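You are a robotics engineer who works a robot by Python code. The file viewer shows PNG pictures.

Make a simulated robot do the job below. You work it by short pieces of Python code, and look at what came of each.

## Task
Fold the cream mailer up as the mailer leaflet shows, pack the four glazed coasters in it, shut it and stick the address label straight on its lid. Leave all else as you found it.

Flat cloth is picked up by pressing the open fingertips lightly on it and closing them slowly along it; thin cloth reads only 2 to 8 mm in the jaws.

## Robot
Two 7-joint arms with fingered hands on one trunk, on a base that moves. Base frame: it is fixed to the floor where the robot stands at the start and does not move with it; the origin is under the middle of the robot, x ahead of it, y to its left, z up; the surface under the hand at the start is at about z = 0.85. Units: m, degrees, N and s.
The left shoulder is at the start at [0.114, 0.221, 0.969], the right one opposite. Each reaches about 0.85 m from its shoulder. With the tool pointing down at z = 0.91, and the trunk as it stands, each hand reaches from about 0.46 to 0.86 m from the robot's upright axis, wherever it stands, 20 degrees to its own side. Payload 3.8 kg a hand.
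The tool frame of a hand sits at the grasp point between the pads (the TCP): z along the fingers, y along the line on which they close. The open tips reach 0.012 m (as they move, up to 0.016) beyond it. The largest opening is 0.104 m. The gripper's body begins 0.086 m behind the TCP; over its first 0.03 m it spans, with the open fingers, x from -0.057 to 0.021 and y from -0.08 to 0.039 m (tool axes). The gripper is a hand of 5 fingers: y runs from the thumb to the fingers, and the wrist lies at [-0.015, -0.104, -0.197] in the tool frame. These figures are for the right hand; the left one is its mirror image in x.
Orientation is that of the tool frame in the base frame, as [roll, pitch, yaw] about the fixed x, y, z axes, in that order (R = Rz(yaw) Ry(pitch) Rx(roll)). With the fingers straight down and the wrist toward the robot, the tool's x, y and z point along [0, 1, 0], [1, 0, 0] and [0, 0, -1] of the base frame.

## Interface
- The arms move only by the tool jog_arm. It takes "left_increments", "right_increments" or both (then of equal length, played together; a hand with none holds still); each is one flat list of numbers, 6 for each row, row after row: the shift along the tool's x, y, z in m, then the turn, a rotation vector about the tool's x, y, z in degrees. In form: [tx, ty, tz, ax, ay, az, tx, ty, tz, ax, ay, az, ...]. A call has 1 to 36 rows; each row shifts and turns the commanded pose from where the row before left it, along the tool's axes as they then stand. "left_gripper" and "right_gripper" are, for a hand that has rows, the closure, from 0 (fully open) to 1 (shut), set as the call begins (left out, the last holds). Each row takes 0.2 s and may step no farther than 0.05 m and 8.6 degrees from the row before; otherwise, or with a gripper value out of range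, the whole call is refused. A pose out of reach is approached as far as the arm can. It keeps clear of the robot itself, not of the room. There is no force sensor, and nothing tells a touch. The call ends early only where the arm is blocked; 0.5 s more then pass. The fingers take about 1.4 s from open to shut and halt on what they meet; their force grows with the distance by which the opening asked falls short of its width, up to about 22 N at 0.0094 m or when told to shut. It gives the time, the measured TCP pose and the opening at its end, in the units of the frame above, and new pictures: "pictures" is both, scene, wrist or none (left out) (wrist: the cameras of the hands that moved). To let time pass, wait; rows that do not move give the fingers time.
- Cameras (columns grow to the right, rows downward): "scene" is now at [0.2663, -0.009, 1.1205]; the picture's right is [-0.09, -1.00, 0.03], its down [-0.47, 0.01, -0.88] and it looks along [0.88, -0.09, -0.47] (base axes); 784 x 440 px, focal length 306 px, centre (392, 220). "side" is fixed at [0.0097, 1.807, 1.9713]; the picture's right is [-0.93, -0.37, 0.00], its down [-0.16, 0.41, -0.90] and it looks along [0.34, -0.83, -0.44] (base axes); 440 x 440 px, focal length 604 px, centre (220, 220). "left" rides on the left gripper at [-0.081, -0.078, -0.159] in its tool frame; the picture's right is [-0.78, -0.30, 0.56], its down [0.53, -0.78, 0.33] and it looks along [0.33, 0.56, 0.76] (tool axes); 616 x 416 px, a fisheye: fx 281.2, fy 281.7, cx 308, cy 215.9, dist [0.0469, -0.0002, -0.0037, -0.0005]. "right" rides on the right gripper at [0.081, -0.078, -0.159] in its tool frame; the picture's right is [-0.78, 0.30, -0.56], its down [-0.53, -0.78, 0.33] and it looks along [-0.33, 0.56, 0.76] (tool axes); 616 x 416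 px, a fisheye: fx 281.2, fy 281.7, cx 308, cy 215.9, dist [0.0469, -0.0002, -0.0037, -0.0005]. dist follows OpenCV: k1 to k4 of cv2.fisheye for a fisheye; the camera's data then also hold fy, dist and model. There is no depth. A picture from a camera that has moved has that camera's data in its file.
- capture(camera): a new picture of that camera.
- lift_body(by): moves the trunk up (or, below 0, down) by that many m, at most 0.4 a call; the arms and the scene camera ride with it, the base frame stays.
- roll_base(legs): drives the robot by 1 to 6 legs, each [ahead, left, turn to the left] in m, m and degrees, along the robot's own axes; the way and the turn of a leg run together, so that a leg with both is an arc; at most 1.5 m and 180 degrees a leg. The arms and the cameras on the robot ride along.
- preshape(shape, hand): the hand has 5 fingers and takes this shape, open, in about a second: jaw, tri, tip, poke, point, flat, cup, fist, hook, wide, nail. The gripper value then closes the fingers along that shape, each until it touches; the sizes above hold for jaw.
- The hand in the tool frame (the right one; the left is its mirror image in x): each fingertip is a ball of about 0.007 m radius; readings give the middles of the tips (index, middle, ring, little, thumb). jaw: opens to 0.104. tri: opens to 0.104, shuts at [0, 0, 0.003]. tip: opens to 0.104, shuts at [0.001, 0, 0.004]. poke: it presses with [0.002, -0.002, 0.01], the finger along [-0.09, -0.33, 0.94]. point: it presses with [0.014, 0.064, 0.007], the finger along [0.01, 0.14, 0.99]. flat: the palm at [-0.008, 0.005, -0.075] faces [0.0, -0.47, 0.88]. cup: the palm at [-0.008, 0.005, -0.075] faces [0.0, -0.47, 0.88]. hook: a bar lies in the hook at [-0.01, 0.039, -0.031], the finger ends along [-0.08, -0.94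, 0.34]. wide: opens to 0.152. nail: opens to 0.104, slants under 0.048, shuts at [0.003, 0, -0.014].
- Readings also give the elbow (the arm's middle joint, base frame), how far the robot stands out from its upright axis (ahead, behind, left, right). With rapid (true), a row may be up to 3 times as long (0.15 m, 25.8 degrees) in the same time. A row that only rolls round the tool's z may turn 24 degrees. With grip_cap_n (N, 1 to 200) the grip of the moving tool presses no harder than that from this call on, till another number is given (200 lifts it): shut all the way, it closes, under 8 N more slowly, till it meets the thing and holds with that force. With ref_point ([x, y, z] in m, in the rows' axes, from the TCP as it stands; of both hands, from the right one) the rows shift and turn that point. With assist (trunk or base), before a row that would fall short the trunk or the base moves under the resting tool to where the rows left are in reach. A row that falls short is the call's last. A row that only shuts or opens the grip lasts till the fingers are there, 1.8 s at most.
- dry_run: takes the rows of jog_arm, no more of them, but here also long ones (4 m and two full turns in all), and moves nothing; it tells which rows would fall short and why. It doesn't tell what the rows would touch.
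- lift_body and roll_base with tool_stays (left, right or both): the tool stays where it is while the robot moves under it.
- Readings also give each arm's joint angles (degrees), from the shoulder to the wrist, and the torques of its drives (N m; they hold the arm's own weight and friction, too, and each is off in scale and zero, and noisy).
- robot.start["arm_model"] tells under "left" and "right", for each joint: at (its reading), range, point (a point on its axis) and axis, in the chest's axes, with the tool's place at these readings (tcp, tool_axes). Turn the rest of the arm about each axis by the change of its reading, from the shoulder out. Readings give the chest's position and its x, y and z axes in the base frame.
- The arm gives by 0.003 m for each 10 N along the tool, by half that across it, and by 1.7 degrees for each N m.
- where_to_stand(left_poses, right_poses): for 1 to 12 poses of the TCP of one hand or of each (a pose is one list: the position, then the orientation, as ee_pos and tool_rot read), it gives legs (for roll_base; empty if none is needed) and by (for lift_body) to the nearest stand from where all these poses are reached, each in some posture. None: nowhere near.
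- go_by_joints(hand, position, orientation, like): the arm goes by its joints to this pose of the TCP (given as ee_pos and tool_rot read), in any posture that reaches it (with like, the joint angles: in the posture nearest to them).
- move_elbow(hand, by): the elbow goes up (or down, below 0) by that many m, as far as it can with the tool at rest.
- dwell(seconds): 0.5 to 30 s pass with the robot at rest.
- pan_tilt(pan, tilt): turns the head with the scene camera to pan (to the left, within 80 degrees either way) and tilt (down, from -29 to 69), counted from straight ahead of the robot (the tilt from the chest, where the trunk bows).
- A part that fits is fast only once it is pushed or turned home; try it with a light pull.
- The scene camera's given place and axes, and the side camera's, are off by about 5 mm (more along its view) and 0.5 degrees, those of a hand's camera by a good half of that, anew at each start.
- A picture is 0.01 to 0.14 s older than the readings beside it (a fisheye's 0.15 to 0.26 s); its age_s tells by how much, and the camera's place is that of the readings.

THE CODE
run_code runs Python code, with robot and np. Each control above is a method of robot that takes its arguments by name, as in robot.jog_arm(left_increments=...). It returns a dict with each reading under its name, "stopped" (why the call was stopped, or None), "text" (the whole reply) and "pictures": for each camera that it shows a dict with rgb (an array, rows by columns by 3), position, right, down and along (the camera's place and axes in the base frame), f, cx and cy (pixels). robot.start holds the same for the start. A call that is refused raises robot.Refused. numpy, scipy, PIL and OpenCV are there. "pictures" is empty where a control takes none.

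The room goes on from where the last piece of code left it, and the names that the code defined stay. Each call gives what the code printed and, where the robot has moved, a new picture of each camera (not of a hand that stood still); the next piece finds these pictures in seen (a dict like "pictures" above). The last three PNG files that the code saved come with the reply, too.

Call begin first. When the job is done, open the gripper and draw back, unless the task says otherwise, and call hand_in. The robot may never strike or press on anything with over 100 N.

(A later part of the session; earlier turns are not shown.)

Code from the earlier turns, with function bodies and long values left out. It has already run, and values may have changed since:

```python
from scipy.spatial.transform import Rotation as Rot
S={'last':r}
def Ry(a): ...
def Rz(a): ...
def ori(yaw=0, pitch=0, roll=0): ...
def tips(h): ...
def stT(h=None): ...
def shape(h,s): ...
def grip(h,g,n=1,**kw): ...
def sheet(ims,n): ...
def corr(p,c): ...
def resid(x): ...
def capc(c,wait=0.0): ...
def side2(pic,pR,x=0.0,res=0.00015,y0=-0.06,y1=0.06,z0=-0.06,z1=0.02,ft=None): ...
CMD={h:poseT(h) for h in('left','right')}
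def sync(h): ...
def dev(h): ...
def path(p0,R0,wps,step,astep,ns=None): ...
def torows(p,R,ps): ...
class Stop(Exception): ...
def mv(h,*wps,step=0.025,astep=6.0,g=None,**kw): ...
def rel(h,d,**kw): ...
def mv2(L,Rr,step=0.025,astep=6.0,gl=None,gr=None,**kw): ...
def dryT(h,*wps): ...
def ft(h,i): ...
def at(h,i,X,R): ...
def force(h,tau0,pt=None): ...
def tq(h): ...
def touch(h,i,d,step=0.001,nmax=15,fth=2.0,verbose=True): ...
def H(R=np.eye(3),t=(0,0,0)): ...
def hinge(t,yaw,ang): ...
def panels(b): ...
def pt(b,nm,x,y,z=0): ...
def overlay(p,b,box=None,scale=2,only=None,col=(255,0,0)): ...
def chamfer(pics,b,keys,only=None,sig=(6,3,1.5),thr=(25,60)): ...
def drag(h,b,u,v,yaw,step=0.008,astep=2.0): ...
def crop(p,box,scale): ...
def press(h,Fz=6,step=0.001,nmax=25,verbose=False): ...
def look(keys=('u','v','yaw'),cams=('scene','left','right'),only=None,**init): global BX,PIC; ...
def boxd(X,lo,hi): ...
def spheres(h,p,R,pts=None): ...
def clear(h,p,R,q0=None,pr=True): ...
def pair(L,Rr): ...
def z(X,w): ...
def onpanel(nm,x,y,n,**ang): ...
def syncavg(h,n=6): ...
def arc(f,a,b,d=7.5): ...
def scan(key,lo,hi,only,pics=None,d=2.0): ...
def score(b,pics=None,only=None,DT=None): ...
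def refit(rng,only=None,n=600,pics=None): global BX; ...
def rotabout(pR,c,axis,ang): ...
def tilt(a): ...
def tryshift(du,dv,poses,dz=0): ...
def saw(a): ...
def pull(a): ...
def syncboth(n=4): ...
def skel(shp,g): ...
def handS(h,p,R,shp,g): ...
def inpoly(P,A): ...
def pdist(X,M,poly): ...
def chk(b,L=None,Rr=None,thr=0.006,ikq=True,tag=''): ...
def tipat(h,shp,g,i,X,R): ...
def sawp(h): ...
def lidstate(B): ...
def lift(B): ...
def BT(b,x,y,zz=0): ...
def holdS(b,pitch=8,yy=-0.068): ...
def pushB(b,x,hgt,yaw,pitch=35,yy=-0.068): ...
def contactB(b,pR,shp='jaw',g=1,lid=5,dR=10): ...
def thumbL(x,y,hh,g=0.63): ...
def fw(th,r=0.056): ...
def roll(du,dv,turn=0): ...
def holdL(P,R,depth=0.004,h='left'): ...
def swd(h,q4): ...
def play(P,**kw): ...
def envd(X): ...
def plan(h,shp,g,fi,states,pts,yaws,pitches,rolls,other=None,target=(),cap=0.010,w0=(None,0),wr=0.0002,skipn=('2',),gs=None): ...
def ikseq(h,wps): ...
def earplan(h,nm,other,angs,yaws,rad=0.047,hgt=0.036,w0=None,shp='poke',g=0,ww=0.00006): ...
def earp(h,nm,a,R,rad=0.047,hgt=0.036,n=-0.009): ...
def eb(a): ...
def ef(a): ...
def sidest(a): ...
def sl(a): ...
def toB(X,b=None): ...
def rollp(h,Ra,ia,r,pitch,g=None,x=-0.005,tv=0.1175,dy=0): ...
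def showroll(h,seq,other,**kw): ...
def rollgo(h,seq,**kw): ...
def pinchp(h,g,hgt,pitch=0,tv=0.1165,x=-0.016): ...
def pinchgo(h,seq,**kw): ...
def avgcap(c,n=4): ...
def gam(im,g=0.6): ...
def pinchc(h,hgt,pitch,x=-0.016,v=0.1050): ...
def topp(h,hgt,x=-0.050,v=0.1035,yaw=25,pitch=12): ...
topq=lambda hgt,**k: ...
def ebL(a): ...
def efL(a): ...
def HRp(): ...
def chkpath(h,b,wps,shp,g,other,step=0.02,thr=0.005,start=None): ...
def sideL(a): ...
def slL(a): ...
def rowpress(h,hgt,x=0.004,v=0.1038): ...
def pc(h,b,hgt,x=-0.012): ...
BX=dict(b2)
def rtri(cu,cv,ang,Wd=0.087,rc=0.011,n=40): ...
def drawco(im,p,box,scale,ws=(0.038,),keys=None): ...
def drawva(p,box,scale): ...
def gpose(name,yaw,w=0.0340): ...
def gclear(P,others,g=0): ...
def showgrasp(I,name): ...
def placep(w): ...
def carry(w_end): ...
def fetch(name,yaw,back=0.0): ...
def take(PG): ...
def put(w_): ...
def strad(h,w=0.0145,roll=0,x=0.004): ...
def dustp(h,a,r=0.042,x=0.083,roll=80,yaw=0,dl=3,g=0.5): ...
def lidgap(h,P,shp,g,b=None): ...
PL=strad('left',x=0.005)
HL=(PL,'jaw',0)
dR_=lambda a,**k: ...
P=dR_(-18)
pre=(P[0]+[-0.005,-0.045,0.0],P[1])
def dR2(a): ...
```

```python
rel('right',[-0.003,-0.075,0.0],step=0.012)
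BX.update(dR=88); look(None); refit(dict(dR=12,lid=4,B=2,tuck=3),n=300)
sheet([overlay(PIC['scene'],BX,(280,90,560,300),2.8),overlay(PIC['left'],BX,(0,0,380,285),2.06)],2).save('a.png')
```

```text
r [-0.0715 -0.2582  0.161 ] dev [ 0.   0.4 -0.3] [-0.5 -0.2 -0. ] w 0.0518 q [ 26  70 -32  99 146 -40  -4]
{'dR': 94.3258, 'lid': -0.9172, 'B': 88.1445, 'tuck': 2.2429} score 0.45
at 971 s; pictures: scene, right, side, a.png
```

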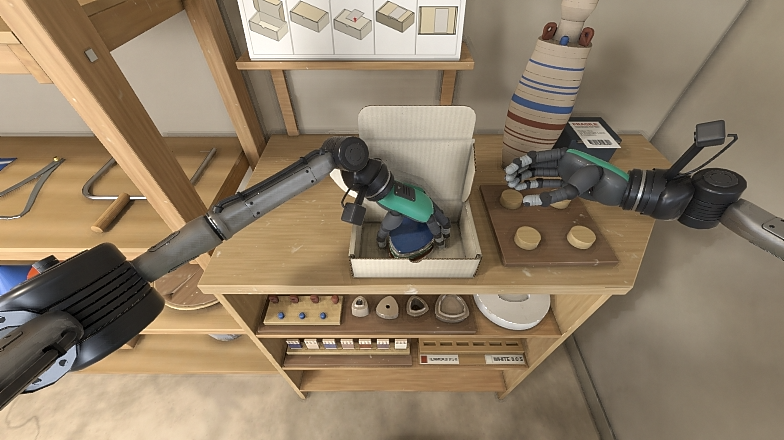

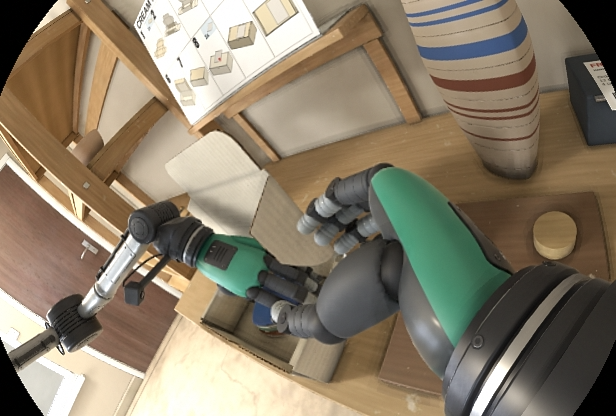

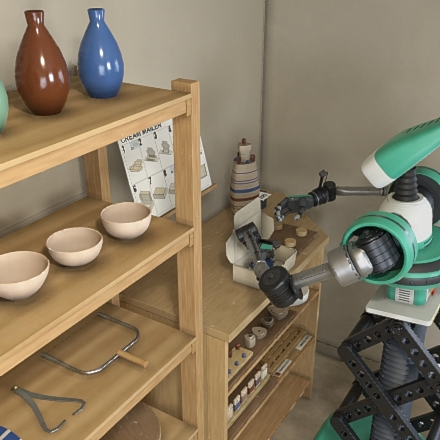

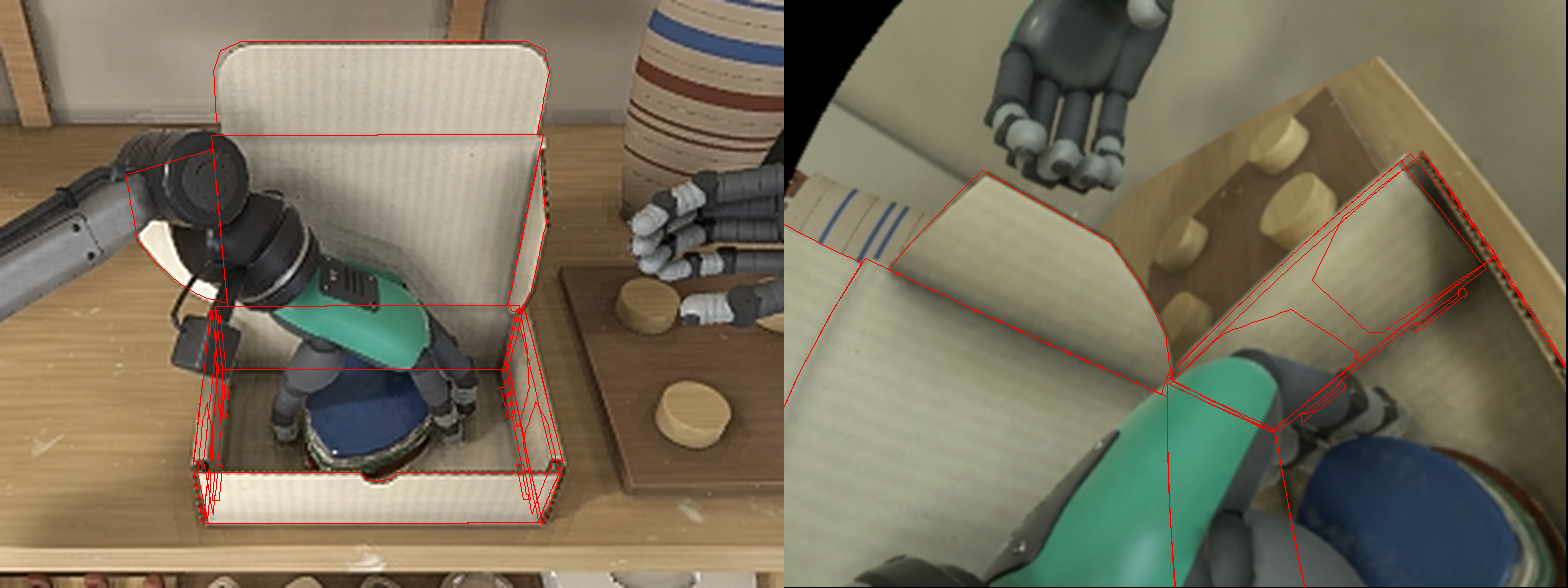

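```python
BX.update(B=86.5,lid=0.5,tuck=2,dR=94)
def lidpin(b,x=0.111,v=0.085,roll=78,dz=0.0):
    tilt=b['B']+b['lid']-90; R=Rz(b['yaw'])@Ry(-tilt)@ori(0,0,-roll)
    return (pt(b,'lid',x,v,0)-R@[0,0,0.003]+[0,0,dz],R)
def tuckp(b,a,r=None,v=0.030,pitch=None,g=0.3):
    r=r or np.interp(a,[0,100],[0.048,0.043]); pitch=np.interp(a,[0,100],[14,6]) if pitch is None else pitch
    return tipat('right','jaw',g,1,pt(dict(b,tuck=a),'tuck',r,v,-0.0095),ori(b['yaw']+4,pitch))
PP=lidpin(BX); print(np.round(PP[1],2))
chk(BX,(PP,'jaw',0.6),None); chk(BX,(PP,'jaw',0.97),None)
bt=dict(BX,lid=BX['lid']+10); PT=lidpin(bt)
for a in (-15,0,30,60,90,104): chk(dict(bt,tuck=max(a,0)),(PT,'jaw',0.97),(tuckp(bt,a),'jaw',0.3),tag=a)
lw=[(z(PL[0],0.09),PL[1]),(np.array([-0.10,0.02,0.13]),ori(-70,10)),(PP[0]+[-0.04,0.10,-0.01],ori(-25,5,-50)),(PP[0]+[0,0.075,0],PP[1]),PP]
chkpath('left',BX,lw,'jaw',0.0,None); chkpath('left',BX,lw[3:],'jaw',0.6,None,start=lw[2]); ikseq('left',lw); dryT('left',*lw)
rw=[(np.array([-0.12,-0.28,0.24]),ori(10,5,35)),(tuckp(bt,-15)[0]+[-0.06,-0.05,0.05],tuckp(bt,-15)[1]),(tuckp(bt,-15)[0]+[0.008,0,0.045],tuckp(bt,-15)[1]),tuckp(bt,-15)]
chkpath('right',bt,rw,'jaw',0.3,(PT,'jaw',0.97)); ikseq('right',rw); dryT('right',*rw,*arc(lambda a:tuckp(bt,a),-15,104,30))
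```

```text
[[-0.05  1.   -0.01]
 [ 0.21  0.   -0.98]
 [-0.98 -0.05 -0.21]]
 L q[ 47  48 -50  97 107 -22  38] 
 L q[ 47  48 -50  97 107 -22  38] lid:middle2 1, dL:ring2 2
-15 L q[ 41  49 -47 101 118 -16  16] lid:middle2 1, dL:ring2 2 | R q[ 78  25 -64 112  32 -95  65]  | hh index2-index2 54
0 L q[ 41  49 -47 101 118 -16  16] lid:middle2 1, dL:ring2 2 | R q[ 78  26 -64 115  32 -97  66] tuck:index1 1 | hh index2-index2 57
30 L q[ 41  49 -47 101 118 -16  16] lid:middle2 1, dL:ring2 2 | R q[  78   26  -64  118   35 -100   68] tuck:index2 1 | hh index2-index2 58
60 L q[ 41  49 -47 101 118 -16  16] lid:middle2 1, dL:ring2 2 | R q[  77   27  -65  120   37 -102   70] tuck:middle2 1 | hh thumb2-index2 53
90 L q[ 41  49 -47 101 118 -16  16] lid:middle2 1, dL:ring2 2 | R q[  75   27  -65  120   37 -102   71] tuck:middle2 1 | hh thumb2-index2 43
104 L q[ 41  49 -47 101 118 -16  16] lid:middle2 1, dL:ring2 2, tuck:thumb2 5 | R q[  74   27  -66  120   36 -101   70] tuck:middle2 2 | hh thumb2-index2 39
27 steps {'dL': (-8, 'middle1', 16), 'shelf': (-15, 'wrist', 18)}
8 steps {'shelf': (-14, 'wrist', 0)}
[ 67  21 -61  82  84 -74 -40] [ 55  50 -49 111  87 -62 -24] [ 49  52 -38  89 112 -60   3] [ 38  51 -36  94 118 -32  24] [ 45  47 -46  97 103 -24  39]
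every row is in reach
23 steps {}
[ 31  94 -21 123 112 -41  25] [  82   35  -58  127   43 -103   67] [ 85  24 -63 109  38 -96  64] [ 81  26 -67 112  34 -94  67]
right hand would fall short: row 10 (row 10: the arm would meet the other arm; short by 0.008 m and 1.0 degrees; the last pose is in reach with the trunk moved by -0.05 m; with assist the robot looks for a place from which the rows are in reach)
at 975 s; pictures: scene, side
```

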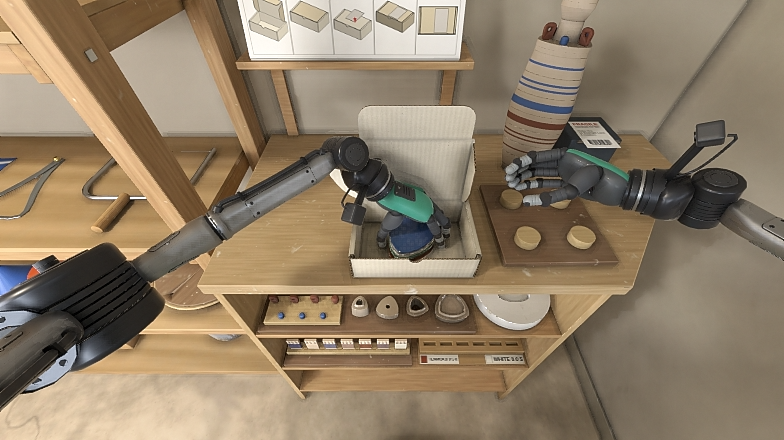

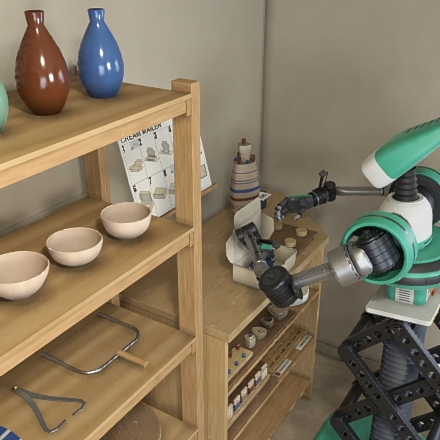

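```python
RH=PP[1]
lw=[(z(PL[0],0.09),PL[1]),(np.array([-0.11,-0.01,0.14]),ori(-65,10)),(np.array([-0.10,0.03,0.165]),ori(-10,0,-50)),(PP[0]+[-0.055,0.082,0],RH),(PP[0]+[-0.002,0.082,0],RH),(PP[0]+[-0.002,0,0],RH)]
chkpath('left',BX,lw[:2],'jaw',0.0,None); chkpath('left',BX,lw[2:],'jaw',0.6,None,start=lw[1]); ikseq('left',lw); dryT('left',*lw)
rel('left',[0,0,0.02],step=0.006); mv('left',*lw[:2]); mv('left',*lw[2:4],g=0.6)
mv('left',*lw[4:],step=0.015)
look(None); refit(dict(lid=3,B=2,tuck=3,u=0.002,v=0.002,yaw=1),n=300)
print(np.round(toB(tips('left')),4)); print(np.round(toB(pt(BX,'lid',0.111,0.085,0)),4))
sheet([overlay(PIC['scene'],BX,(230,90,560,300),2.4),overlay(PIC['left'],BX,(100,50,500,330),1.8)],2).save('a.png')
```

```text
11 steps {}
20 steps {'shelf': (13, 'wrist', 14)}
[ 67  21 -61  82  84 -74 -40] [ 55  47 -49 116  77 -62 -11] [ 38  60 -36 119  83 -44  46] [ 18  50 -16 107 106 -36  32] [ 30  43 -21  94 104 -41  29] [ 34  37 -30  98  90 -35  42]
every row is in reach
l [-0.0687 -0.0926  0.0223] dev [-1.8  0.5 -2.7] [-0.1 -0.1  0.1] w 0.0965 q [ 62  21 -63  80  82 -68 -44]
l [-0.1126 -0.0111  0.1391] dev [-2.6 -1.1 -0.9] [-0.1 -0.3 -0. ] w 0.0957 q [ 56  48 -51 116  78 -61 -10]
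l [-0.05    0.0764  0.1752] dev [ 0.5 -0.9 -0.7] [-0.  -0.2 -0.2] w 0.0413 q [ 23  58 -25 107 116 -30  27]
l [ 0.0016 -0.0033  0.1719] dev [-0.8  1.4 -4. ] [-0.  -0.3  0.1] w 0.0413 q [ 40  45 -41  98  99 -26  40]
{'lid': -1.4836, 'B': 88.1508, 'tuck': 5.7078, 'u': -0.0722, 'v': -0.0927, 'yaw': 0.1155} score 0.56
[[0.1024 0.0844 0.1753]
 [0.1014 0.0882 0.1589]
 [0.1006 0.0944 0.1429]
 [0.1029 0.1098 0.1319]
 [0.0463 0.0872 0.1724]]
[0.0755 0.085  0.1753]
at 987 s; pictures: scene, left, side, a.png
```

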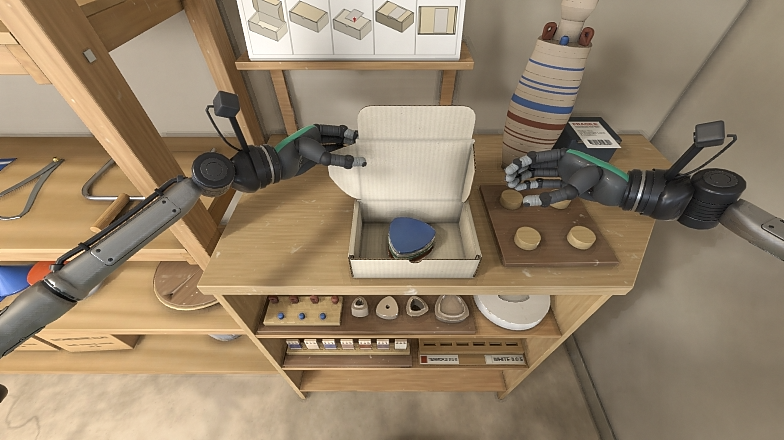

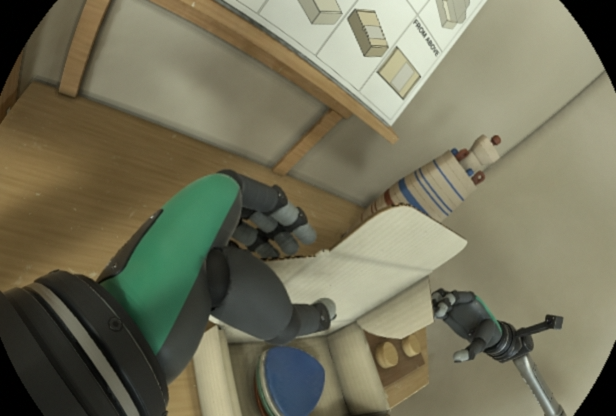

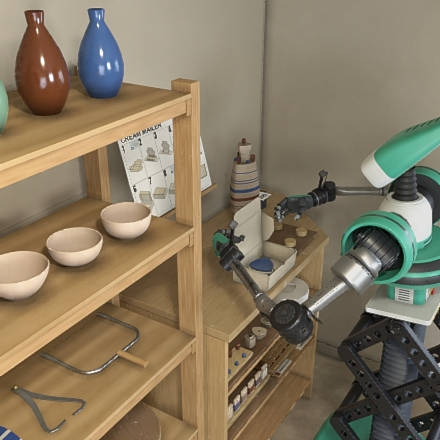

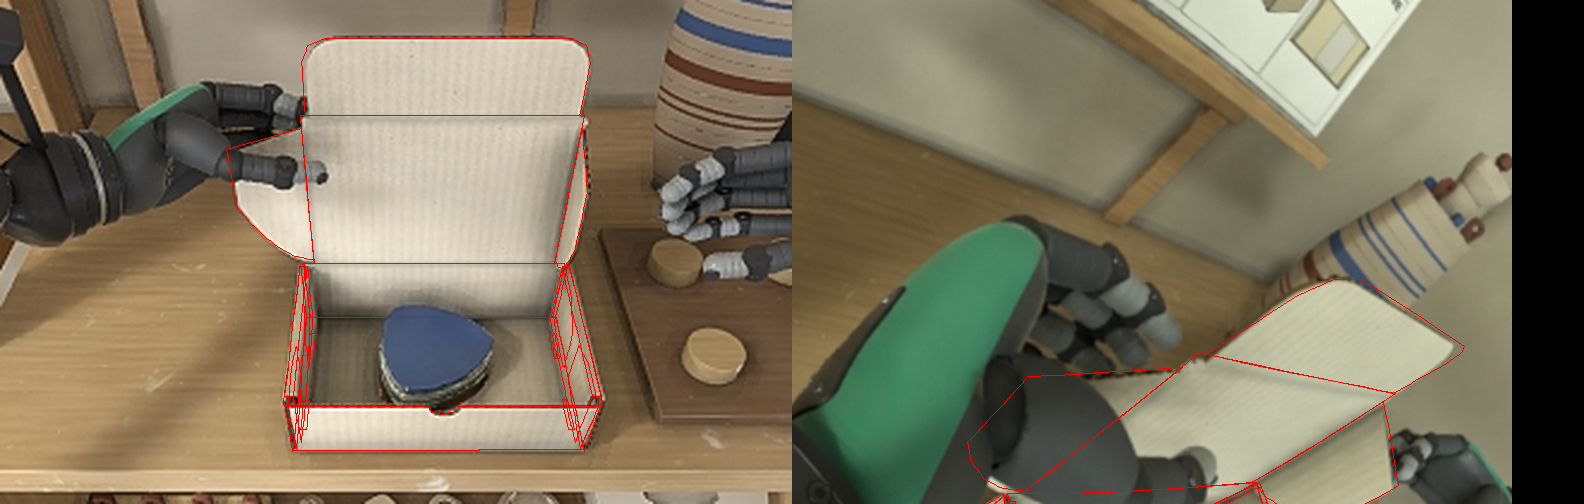

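```python
BX.update(B=87,lid=-0.3,tuck=3)
CMD['left']=(CMD['left'][0]+[0,0.0005,-0.003],CMD['left'][1])
mv('left',lidpin(BX,x=0.114,v=0.084),step=0.004)
grip('left',0.8,n=2); grip('left',1.0,n=2); t0=tq('left'); print(S['left_width'],S['left_fingertips'],dev('left'))
for dz in (-0.002,-0.004,-0.006,-0.008):
    mv('left',lidpin(BX,x=0.114,v=0.084,dz=dz),quiet=True); print(dz,dev('left'),force('left',t0),[S['left_fingertips'][i] for i in (0,1,4)],np.round(toB(tips('left'))[4],4))
```

```text
l [ 0.0044 -0.0047  0.1795] dev [-0.1  0.9  0.7] [0.  0.1 0.2] w 0.0413 q [ 42  45 -42  98  98 -27  42]
0.0003 [[-0.0078, 0.0033, 0.0033], [0.0118, 0.0043, 0.0037], [0.0269, 0.0039, 0.0007], [0.0428, 0.0031, -0.013], [-0.0008, -0.0085, 0.0014]] (array([-0.1,  1.1,  0.4]), array([-0.1, -0.1,  0.2]))
-0.002 (array([0.4, 1.1, 2.4]), array([-0.1, -0.1,  0.2])) [0.1 0.  1. ] [[-0.0078, 0.0033, 0.0033], [0.0118, 0.0043, 0.0037], [-0.0008, -0.0085, 0.0014]] [0.0688 0.0865 0.1802]
-0.004 (array([-1. ,  0.9,  3.4]), array([-0.1, -0.2,  0.2])) [ 2.7 -1.7  4. ] [[-0.0078, 0.0033, 0.0033], [0.0118, 0.0043, 0.0037], [-0.0008, -0.0085, 0.0014]] [0.0674 0.0862 0.1791]
-0.006 (array([-1.4,  0.9,  5.1]), array([-0.2, -0.4,  0.2])) [1.9 0.3 7.7] [[-0.0078, 0.0033, 0.0033], [0.0118, 0.0043, 0.0037], [-0.0008, -0.0085, 0.0014]] [0.067  0.0863 0.1788]
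-0.008 (array([-0.6,  0.7,  6.3]), array([-0.2, -0.5,  0.2])) [ 2.   0.9 10.7] [[-0.0078, 0.0033, 0.0033], [0.0118, 0.0043, 0.0037], [-0.0025, -0.008, 0.0018]] [0.0684 0.0854 0.1796]
at 994 s; pictures: scene, left, side
```

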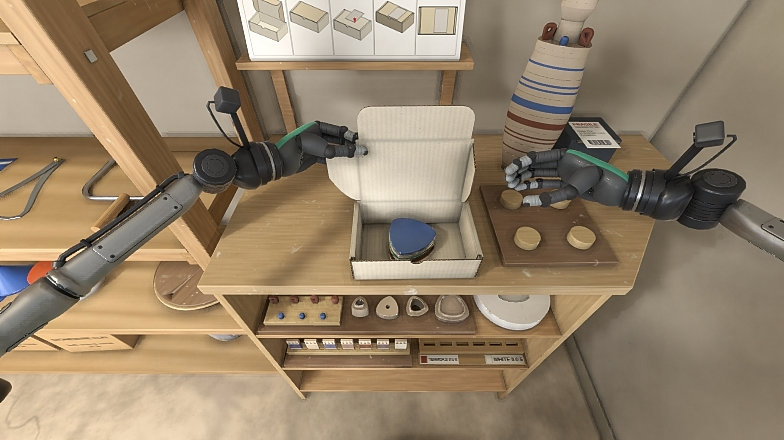

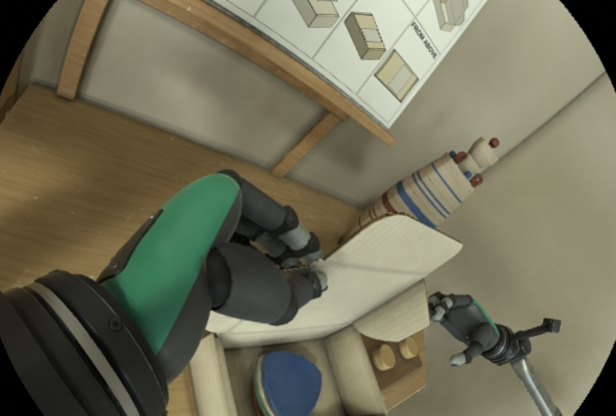

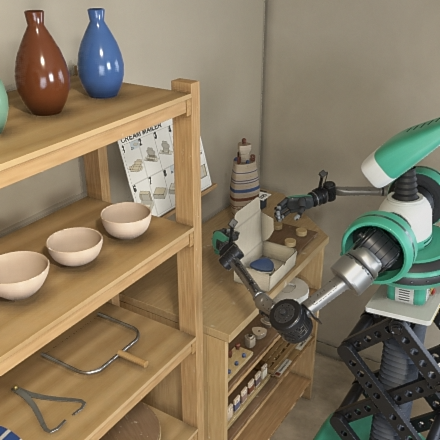

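```python
look(None); refit(dict(lid=3,B=2,tuck=3,u=0.003,v=0.003,yaw=1.5,dL=8),n=300)
sheet([overlay(PIC['scene'],BX,(230,90,560,300),2.4),overlay(PIC['right'],BX,(100,90,500,370),1.8)],2).save('a.png')
def rotlid(P,d):
    hp=pt(BX,'lid',0,0,0); Rm=Rz(BX['yaw'])@Ry(-d)@Rz(-BX['yaw']); return (hp+Rm@(P[0]-hp),Rm@P[1])
mv('left',rotlid(CMD['left'],3),rotlid(CMD['left'],6),rotlid(CMD['left'],9),step=0.005); print(force('left',t0))
bt=dict(BX,lid=BX['lid']+9)
tk=lambda a,**k: tuckp(bt,a,**dict(dict(pitch=22,v=0.032),**k))
rw=[(np.array([-0.11,-0.28,0.24]),ori(10,10,35)),(tk(-15)[0]+[-0.04,-0.08,0.05],tk(-15)[1]),(tk(-15)[0]+[0.008,0,0.045],tk(-15)[1]),tk(-15)]
chkpath('right',bt,rw,'jaw',0.3,(CMD['left'],'jaw',0.97)); ikseq('right',rw+arc(tk,-15,104,30)); dryT('right',*rw,*arc(tk,-15,104,30))
for a in (-15,0,30,60,90,104): chk(dict(bt,tuck=max(a,0)),(CMD['left'],'jaw',0.97),(tk(a),'jaw',0.3),ikq=False,tag=a)
```

```text
{'lid': -2.0495, 'B': 88.1464, 'tuck': 1.7789, 'u': -0.0738, 'v': -0.0943, 'yaw': 0.8759, 'dL': 4.7994} score 0.54
l [-0.0132 -0.004   0.1775] dev [-0.9  1.9  6.3] [-0.  -0.8  0.4] w 0.0 q [ 34  44 -37 102 103 -22  26]
[ 3.7  0.8 13.5]
21 steps {}
[ 28  96 -21 123 114 -33  20] [ 73  41 -54 131  33 -96  62] [ 78  25 -61 114  26 -95  63] [ 73  27 -65 117  21 -92  66] [ 73  27 -65 122  21 -96  68] [ 72  28 -66 126  20 -98  70] [ 69  29 -69 128  17 -98  72] [ 67  30 -71 128  14 -97  73]
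every row is in reach
-15 L  lid:thumb2 -2, dL:thumb2 3 | R   | hh index2-index2 57
0 L  lid:thumb2 -2, dL:thumb2 3 | R  tuck:index1 -1 | hh index2-index2 60
30 L  lid:thumb2 -2, dL:thumb2 3 | R  tuck:index2 1 | hh index2-index2 62
60 L  lid:thumb2 -2, dL:thumb2 3 | R  tuck:middle2 1 | hh thumb2-index2 57
90 L  lid:thumb2 -2, dL:thumb2 3 | R  tuck:middle2 1 | hh thumb2-index2 47
104 L  lid:thumb2 -2, dL:thumb2 3 | R  tuck:middle2 1 | hh thumb2-index2 42
at 996 s; pictures: scene, left, side, a.png
```

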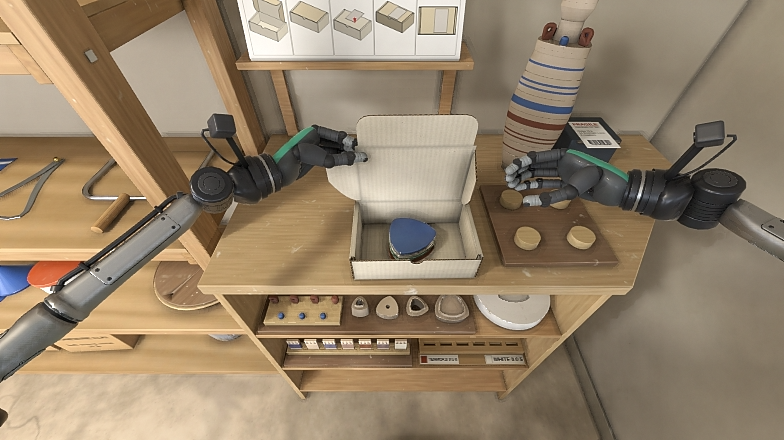

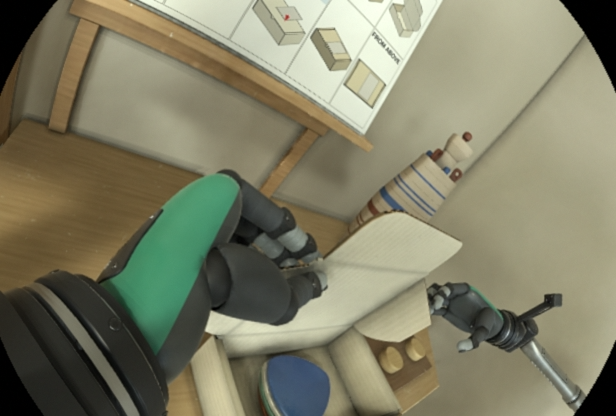

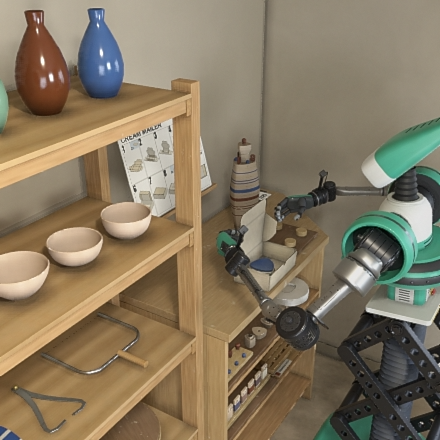

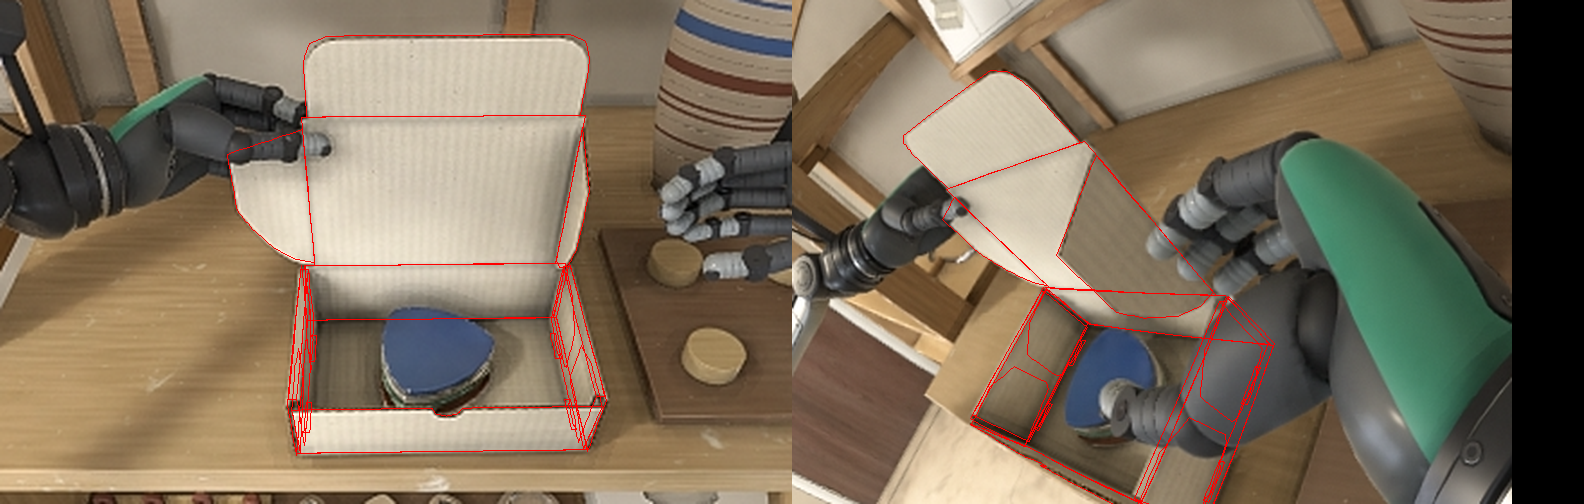

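```python
mv('right',*rw[:3],g=0.3,step=0.025); mv('right',rw[3],step=0.012)
mv('right',*arc(tk,-15,45,5))
print(dev('left'),force('left',t0),S['left_fingertips'][4],S['left_width'])
B1=dict(BX); BX=dict(bt,tuck=42); look(None); refit(dict(lid=5,B=2,tuck=12,u=0.003,v=0.003,yaw=2),n=400)
sheet([overlay(PIC['scene'],BX,(230,60,560,300),2.4),overlay(PIC['left'],BX,(160,96,560,416),1.8)],2).save('a.png')
```

```text
r [-0.0327 -0.0521  0.2704] dev [ 1.1  1.6 -2.6] [-0.1  0.1 -0.2] w 0.0736 q [ 76  24 -60 114  24 -95  62]
r [-0.0425 -0.0531  0.2247] dev [-0.7  0.7 -3.3] [ 0.  -0.  -0.2] w 0.0736 q [ 71  26 -63 117  19 -93  64]
r [-0.0893 -0.0535  0.2194] dev [-1.   1.   0.4] [-0.5 -0.1 -0.2] w 0.0735 q [ 69  27 -65 126  17 -99  68]
(array([-6.2, -0.1,  7.6]), array([-0.4, -0.7, -0.1])) [-7.8  3.4 14.1] [0.0013, -0.0097, 0.0037] 0.0006
{'lid': 10.1233, 'B': 87.9783, 'tuck': 33.8942, 'u': -0.0738, 'v': -0.0944, 'yaw': 1.2057} score 0.54
at 1005 s; pictures: scene, right, left, side, a.png
```

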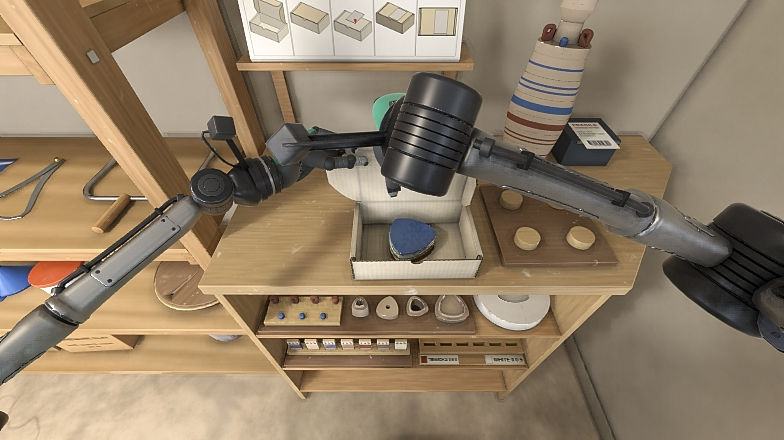

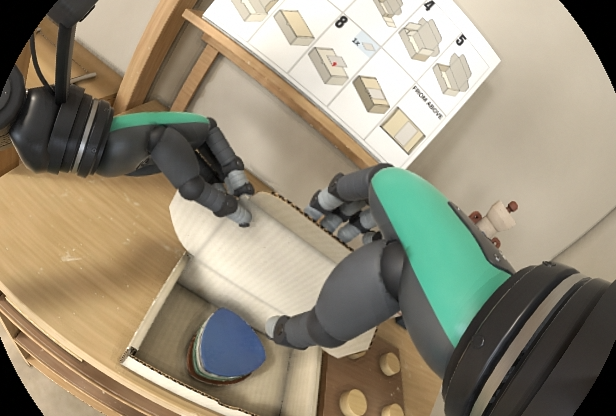

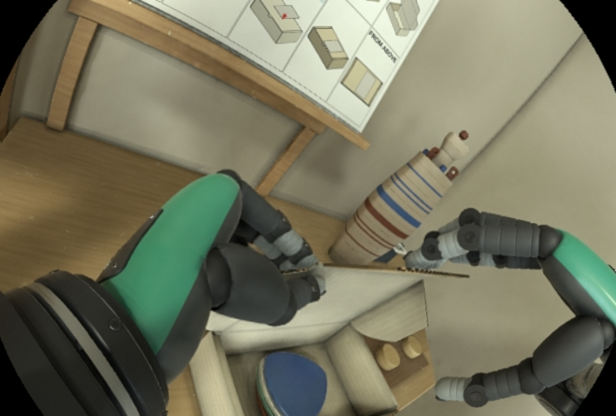

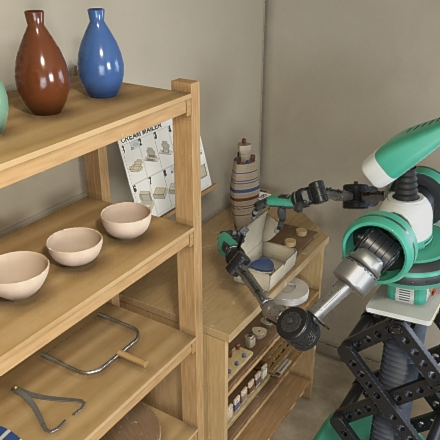

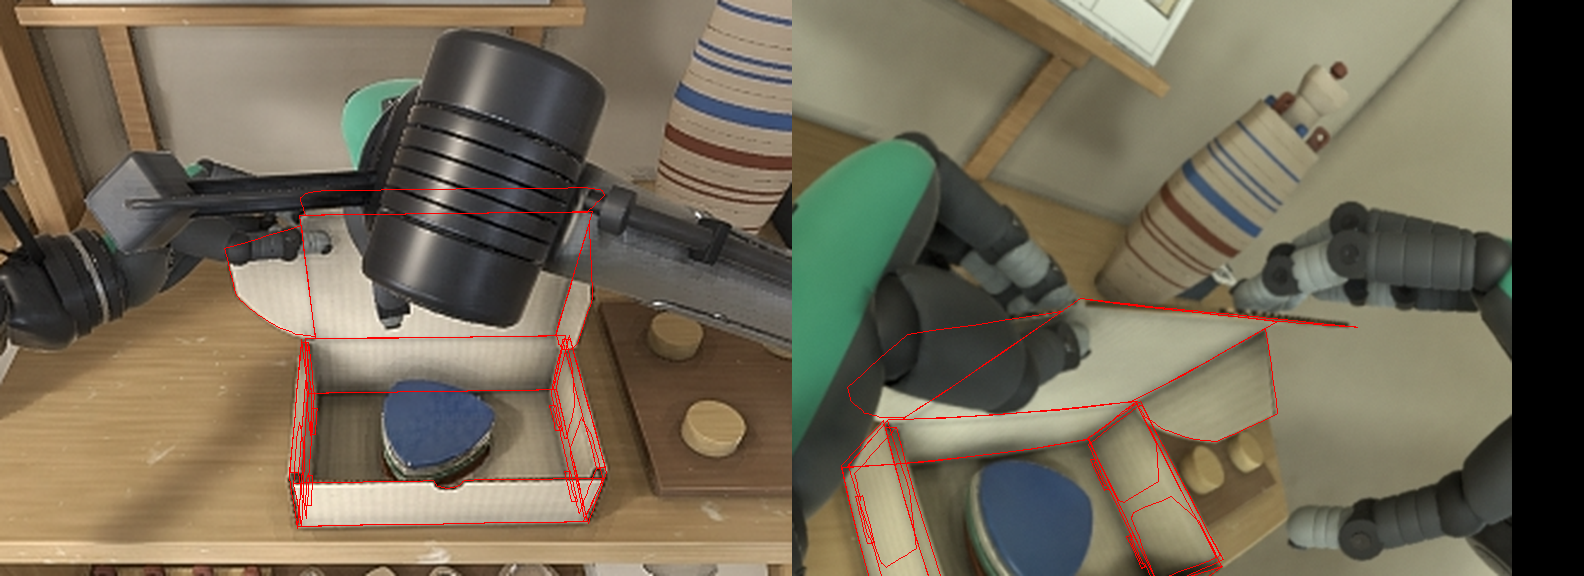

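```python
mv('right',*arc(tk,45,98,5))
print(dev('left'),force('left',t0))
BX.update(tuck=92); look(None); refit(dict(lid=5,B=2,tuck=10,u=0.002,v=0.002,yaw=1),n=400)
sheet([overlay(PIC['right'],BX,(100,96,500,416),1.9),overlay(PIC['left'],BX,(160,96,560,416),1.9)],2).save('a.png')
```

```text
r [-0.1037 -0.0529  0.1843] dev [-0.2  1.8  2.4] [-0.3 -0.7 -0.2] w 0.0721 q [ 66  29 -70 129  12 -98  72]
(array([-4.7,  0.8,  6.3]), array([-0.3, -1. , -0. ])) [-2.6  3.3 12.5]
{'lid': 8.8662, 'B': 87.868, 'tuck': 91.2795, 'u': -0.0738, 'v': -0.0942, 'yaw': 0.8489} score 0.49
at 1009 s; pictures: scene, right, side, a.png
```

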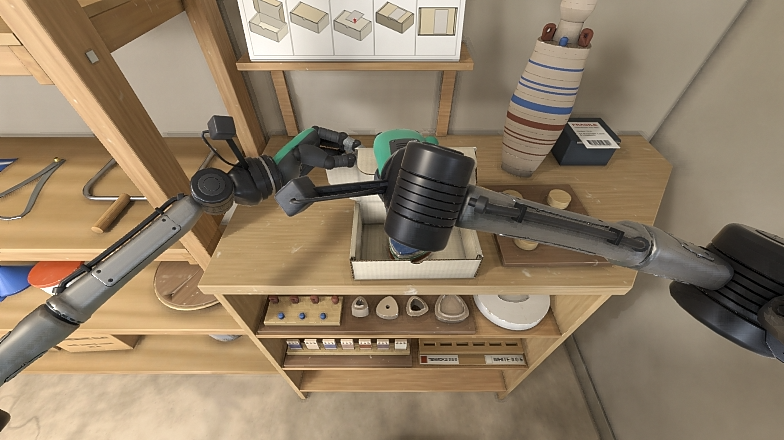

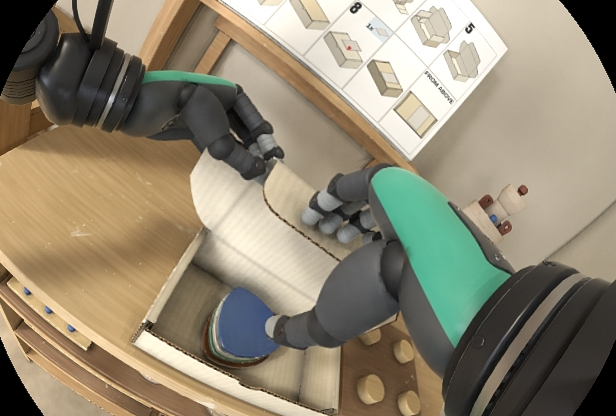

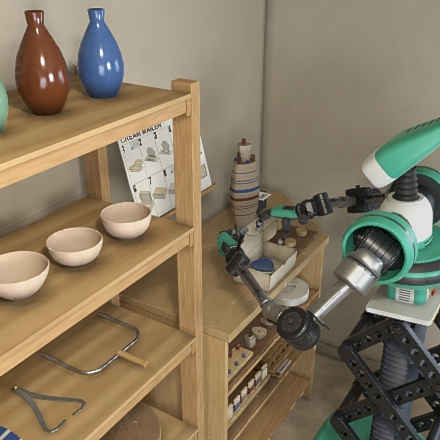

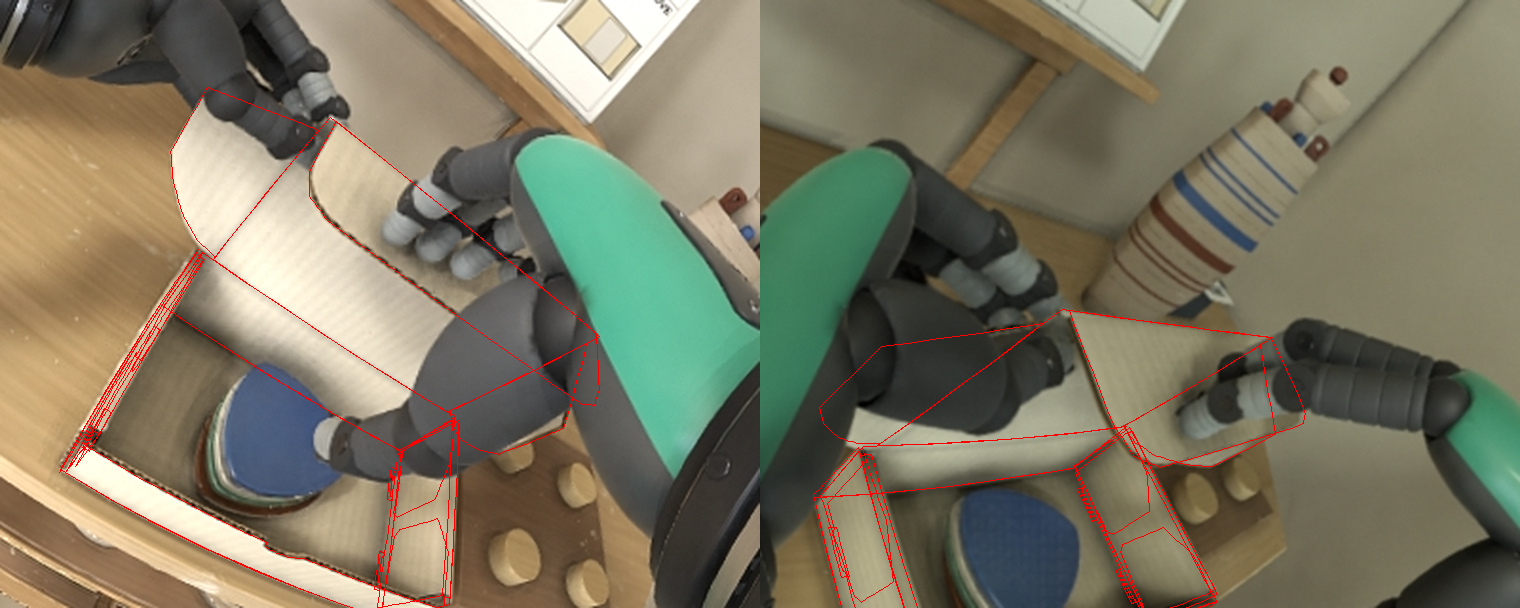

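```python
mv('right',tk(102),step=0.003)
mv('right',*arc(tk,102,45,8)); rel('right',[0,0,0.035])
mv('left',rotlid(CMD['left'],-3),rotlid(CMD['left'],-6),rotlid(CMD['left'],-8),step=0.005); rel('left',[0,0,0.006],step=0.002)
grip('left',0.6,n=2)
mv('right',(np.array([-0.13,-0.16,0.27]),ori(25,18)))
BX.update(tuck=58,lid=0); look(None); refit(dict(lid=4,B=2,tuck=12,u=0.002,v=0.002,yaw=1,dR=4,dL=4),n=500)
sheet([overlay(PIC['right'],BX,(100,96,500,416),1.9),overlay(PIC['left'],BX,(160,96,560,416),1.9)],2).save('a.png')
```

```text
r [-0.1046 -0.0531  0.1802] dev [-1.3  1.6  1.4] [-0.4 -0.6 -0.3] w 0.0721 q [ 66  29 -70 129  12 -98  72]
r [-0.0873 -0.0525  0.2171] dev [ 1.1  2.  -1.9] [-0.6  0.1 -0.3] w 0.0727 q [  69   26  -65  126   17 -100   68]
r [-0.0885 -0.0541  0.2523] dev [-0.1  0.3 -1.7] [-0.5  0.1 -0.2] w 0.0727 q [  73   25  -62  125   22 -102   66]
l [ 0.0017 -0.0054  0.1785] dev [-1.   0.3  7.4] [-0.3 -0.7 -0.1] w 0.0003 q [ 40  44 -41  98 101 -26  38]
l [ 0.0011 -0.0061  0.1792] dev [-1.6 -0.5  2.1] [-0.1 -0.3  0. ] w 0.0002 q [ 41  45 -41  98 100 -26  39]
r [-0.1283 -0.1564  0.2661] dev [ 1.7  3.6 -3.9] [-0.1  0.  -0.4] w 0.0727 q [ 62  56 -39 139  54 -80  45]
{'lid': -0.2618, 'B': 88.1037, 'tuck': 63.4462, 'u': -0.0745, 'v': -0.0947, 'yaw': 1.968, 'dR': 95.3542, 'dL': 1.8904} score 0.61
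at 1019 s; pictures: scene, right, left, side, a.png
```

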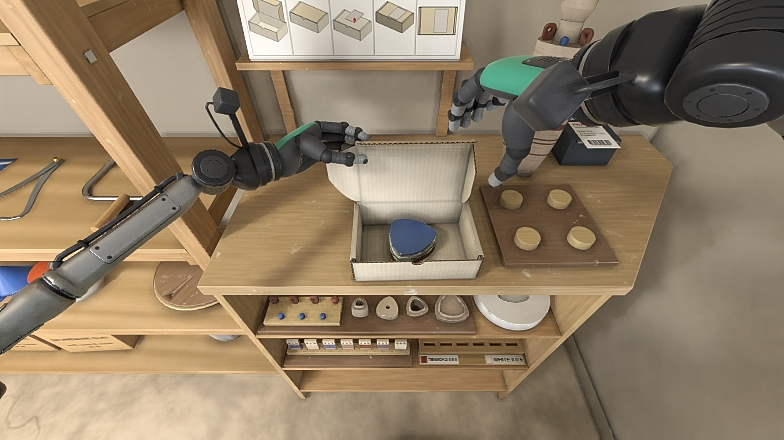

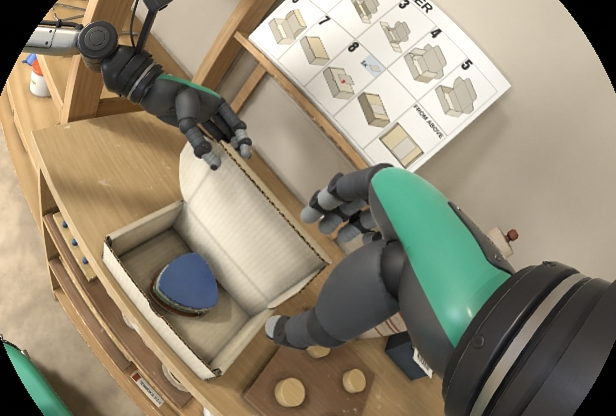

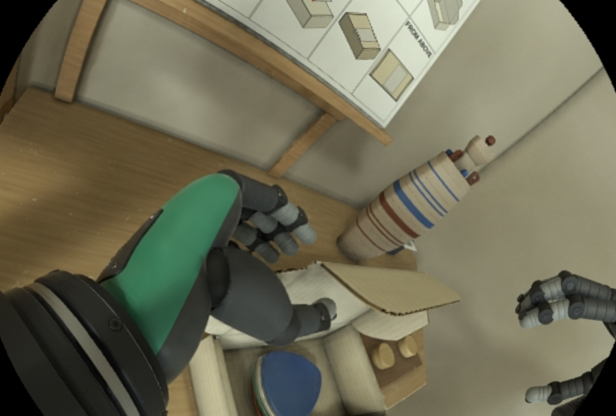

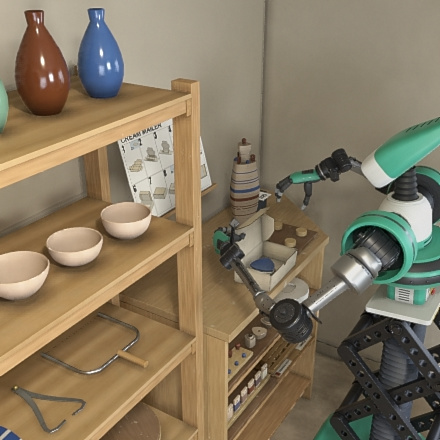

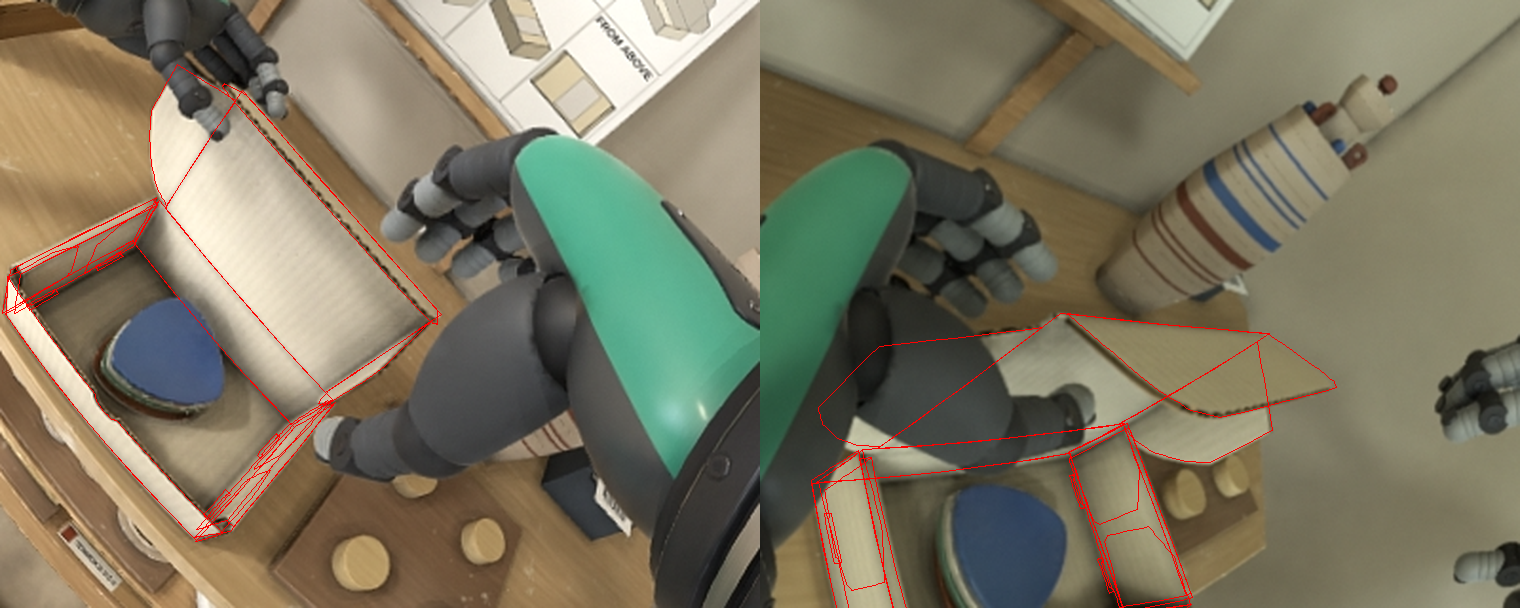

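```python
BX.update(B=87.5,lid=0.3)
def strad2(h,roll,x,dy=0,w=0.0105):
    s=1 if h=='right' else -1; R=ori(BX['yaw']+s*(90+dy),0,s*roll); K=skel('jaw',0); a=K[0][2]*[s,1,1]; t=K[4][2]*[s,1,1]
    ax=R@np.array([1,0,0]); ax[2]=0; 
    for _ in range(3):
        d=R@(a-t); ang=np.degrees(np.arcsin((d[2]+0.0008)/np.linalg.norm(d))); hz=np.cross(d,[0,0,1]); hz/=np.linalg.norm(hz); R=Rot.from_rotvec(-np.radians(ang)*hz).as_matrix()@R
    return (BT(BX,x,0.001,w)-R@((a+t)/2),R)
for rl,x,dy in [(-10,-0.008,0),(-13,0.0,0),(-16,0.0,0),(-19,0.0,0),(-16,0.008,0),(-12,-0.005,-12)]:
    P=strad2('right',rl,x,dy); print(rl,x,dy,lidgap('right',P,'jaw',0)); chk(BX,None,(P,'jaw',0),thr=0.015,tag='    ')
```

```text
-10 -0.008 0 (np.float64(3.5), 'dR', 'wrist', array([-0.02 , -0.085,  0.183]))
     R q[ 50  34 -53  96  76 -66 -51] base:index2 1, dR:wrist 6, tuck:wrist 13, table:index2 2
-13 0.0 0 (np.float64(4.0), 'dR', 'wrist', array([-0.021, -0.086,  0.182]))
     R q[ 50  35 -54  96  74 -64 -52] base:index2 1, dR:wrist 7, table:index2 2
-16 0.0 0 (np.float64(9.5), 'dR', 'flange', array([-0.022, -0.066,  0.151]))
     R q[ 50  37 -56  99  73 -60 -52] base:index2 1, dR:flange 13, table:index2 2
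-19 0.0 0 (np.float64(13.5), 'tuck', 'wrist', array([-0.048, -0.106,  0.203]))
     R q[ 50  38 -57 101  71 -57 -51] base:index2 1, table:index2 2
-16 0.008 0 (np.float64(4.0), 'dR', 'wrist', array([-0.022, -0.086,  0.18 ]))
     R q[ 50  35 -55  97  73 -61 -53] base:index2 1, B:little2 15, dR:flange 7, table:index2 2
-12 -0.005 -12 (np.float64(13.0), 'tuck', 'wrist', array([-0.05 , -0.098,  0.208]))
     R q[ 51  38 -59 102  67 -58 -34] base:index2 1, B:little2 14, table:index2 2
at 1019 s; pictures: none, as the robot has not moved
```

```python
PRh=strad2('right',-12,-0.003); HR=(PRh,'jaw',0)
dL_=lambda a,**k: dustp('left',a,**dict(dict(roll=76,yaw=4,dl=8),**k))[0]
def dL2(a): return dustp('left',a,roll=76,yaw=4,dl=0)[0] if a>=100 else (lambda P:(P[0]+[-0.012*np.interp(a,[30,55,75,100],[0,0.3,0.4,0]),0,0],P[1]))(dL_(a))
P=dustp('left',-16,roll=76,yaw=4,dl=0)[0]
lw=[(CMD['left'][0]+[0.002,0.036,0],None),(P[0]+[0,0,0.0],P[1])]
rw=[(np.array([-0.15,-0.10,0.15]),ori(65,8,-8)),(PRh[0]+[-0.03,0,0.085],PRh[1]),(PRh[0]+[-0.008,0,0.04],PRh[1]),(PRh[0]+[0,0,0.008],PRh[1])]
chkpath('left',BX,lw,'jaw',0.5,None); chkpath('right',BX,rw,'jaw',0.0,(P,'jaw',0.5)); ikseq('right',rw); ikseq('left',lw[1:]+arc(dL2,-16,112,30))
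for a in (-16,0,30,60,90,112): chk(dict(BX,dL=max(a,0)),(dL2(a),'jaw',0.5),HR,ikq=False,tag=a)
dryT('left',*lw,*arc(dL2,-16,112,30))
```

```text
4 steps {}
16 steps {}
[ 54  51 -50 130  65 -65   1] [ 57  40 -54 108  79 -70 -41] [ 55  38 -56 101  78 -66 -47] [ 53  36 -57  97  77 -63 -51]
[ 31  48 -31  99 111 -33  23] [ 26  52 -29 105 112 -30  24] [ 21  55 -28 110 112 -27  24] [ 19  58 -29 114 110 -23  27] [ 23  57 -33 115 105 -21  33] [ 27  55 -37 114  98 -20  40]
-16 L   | R  base:index2 1, table:index2 2 | hh thumb2-palm 104
0 L  dL:index2 1 | R  base:index2 1, table:index2 2 | hh thumb2-palm 107
30 L  dL:middle2 -8 | R  base:index2 1, table:index2 2 | hh ring2-little0 100
60 L  dL:index2 -7 | R  base:index2 1, table:index2 2 | hh ring2-ring0 86
90 L  dL:index2 -2 | R  base:index2 1, table:index2 2 | hh ring2-palm 72
112 L  dL:index2 -2 | R  base:index2 1, table:index2 2 | hh ring2-palm 59
every row is in reach
at 1019 s; pictures: scene, side
```

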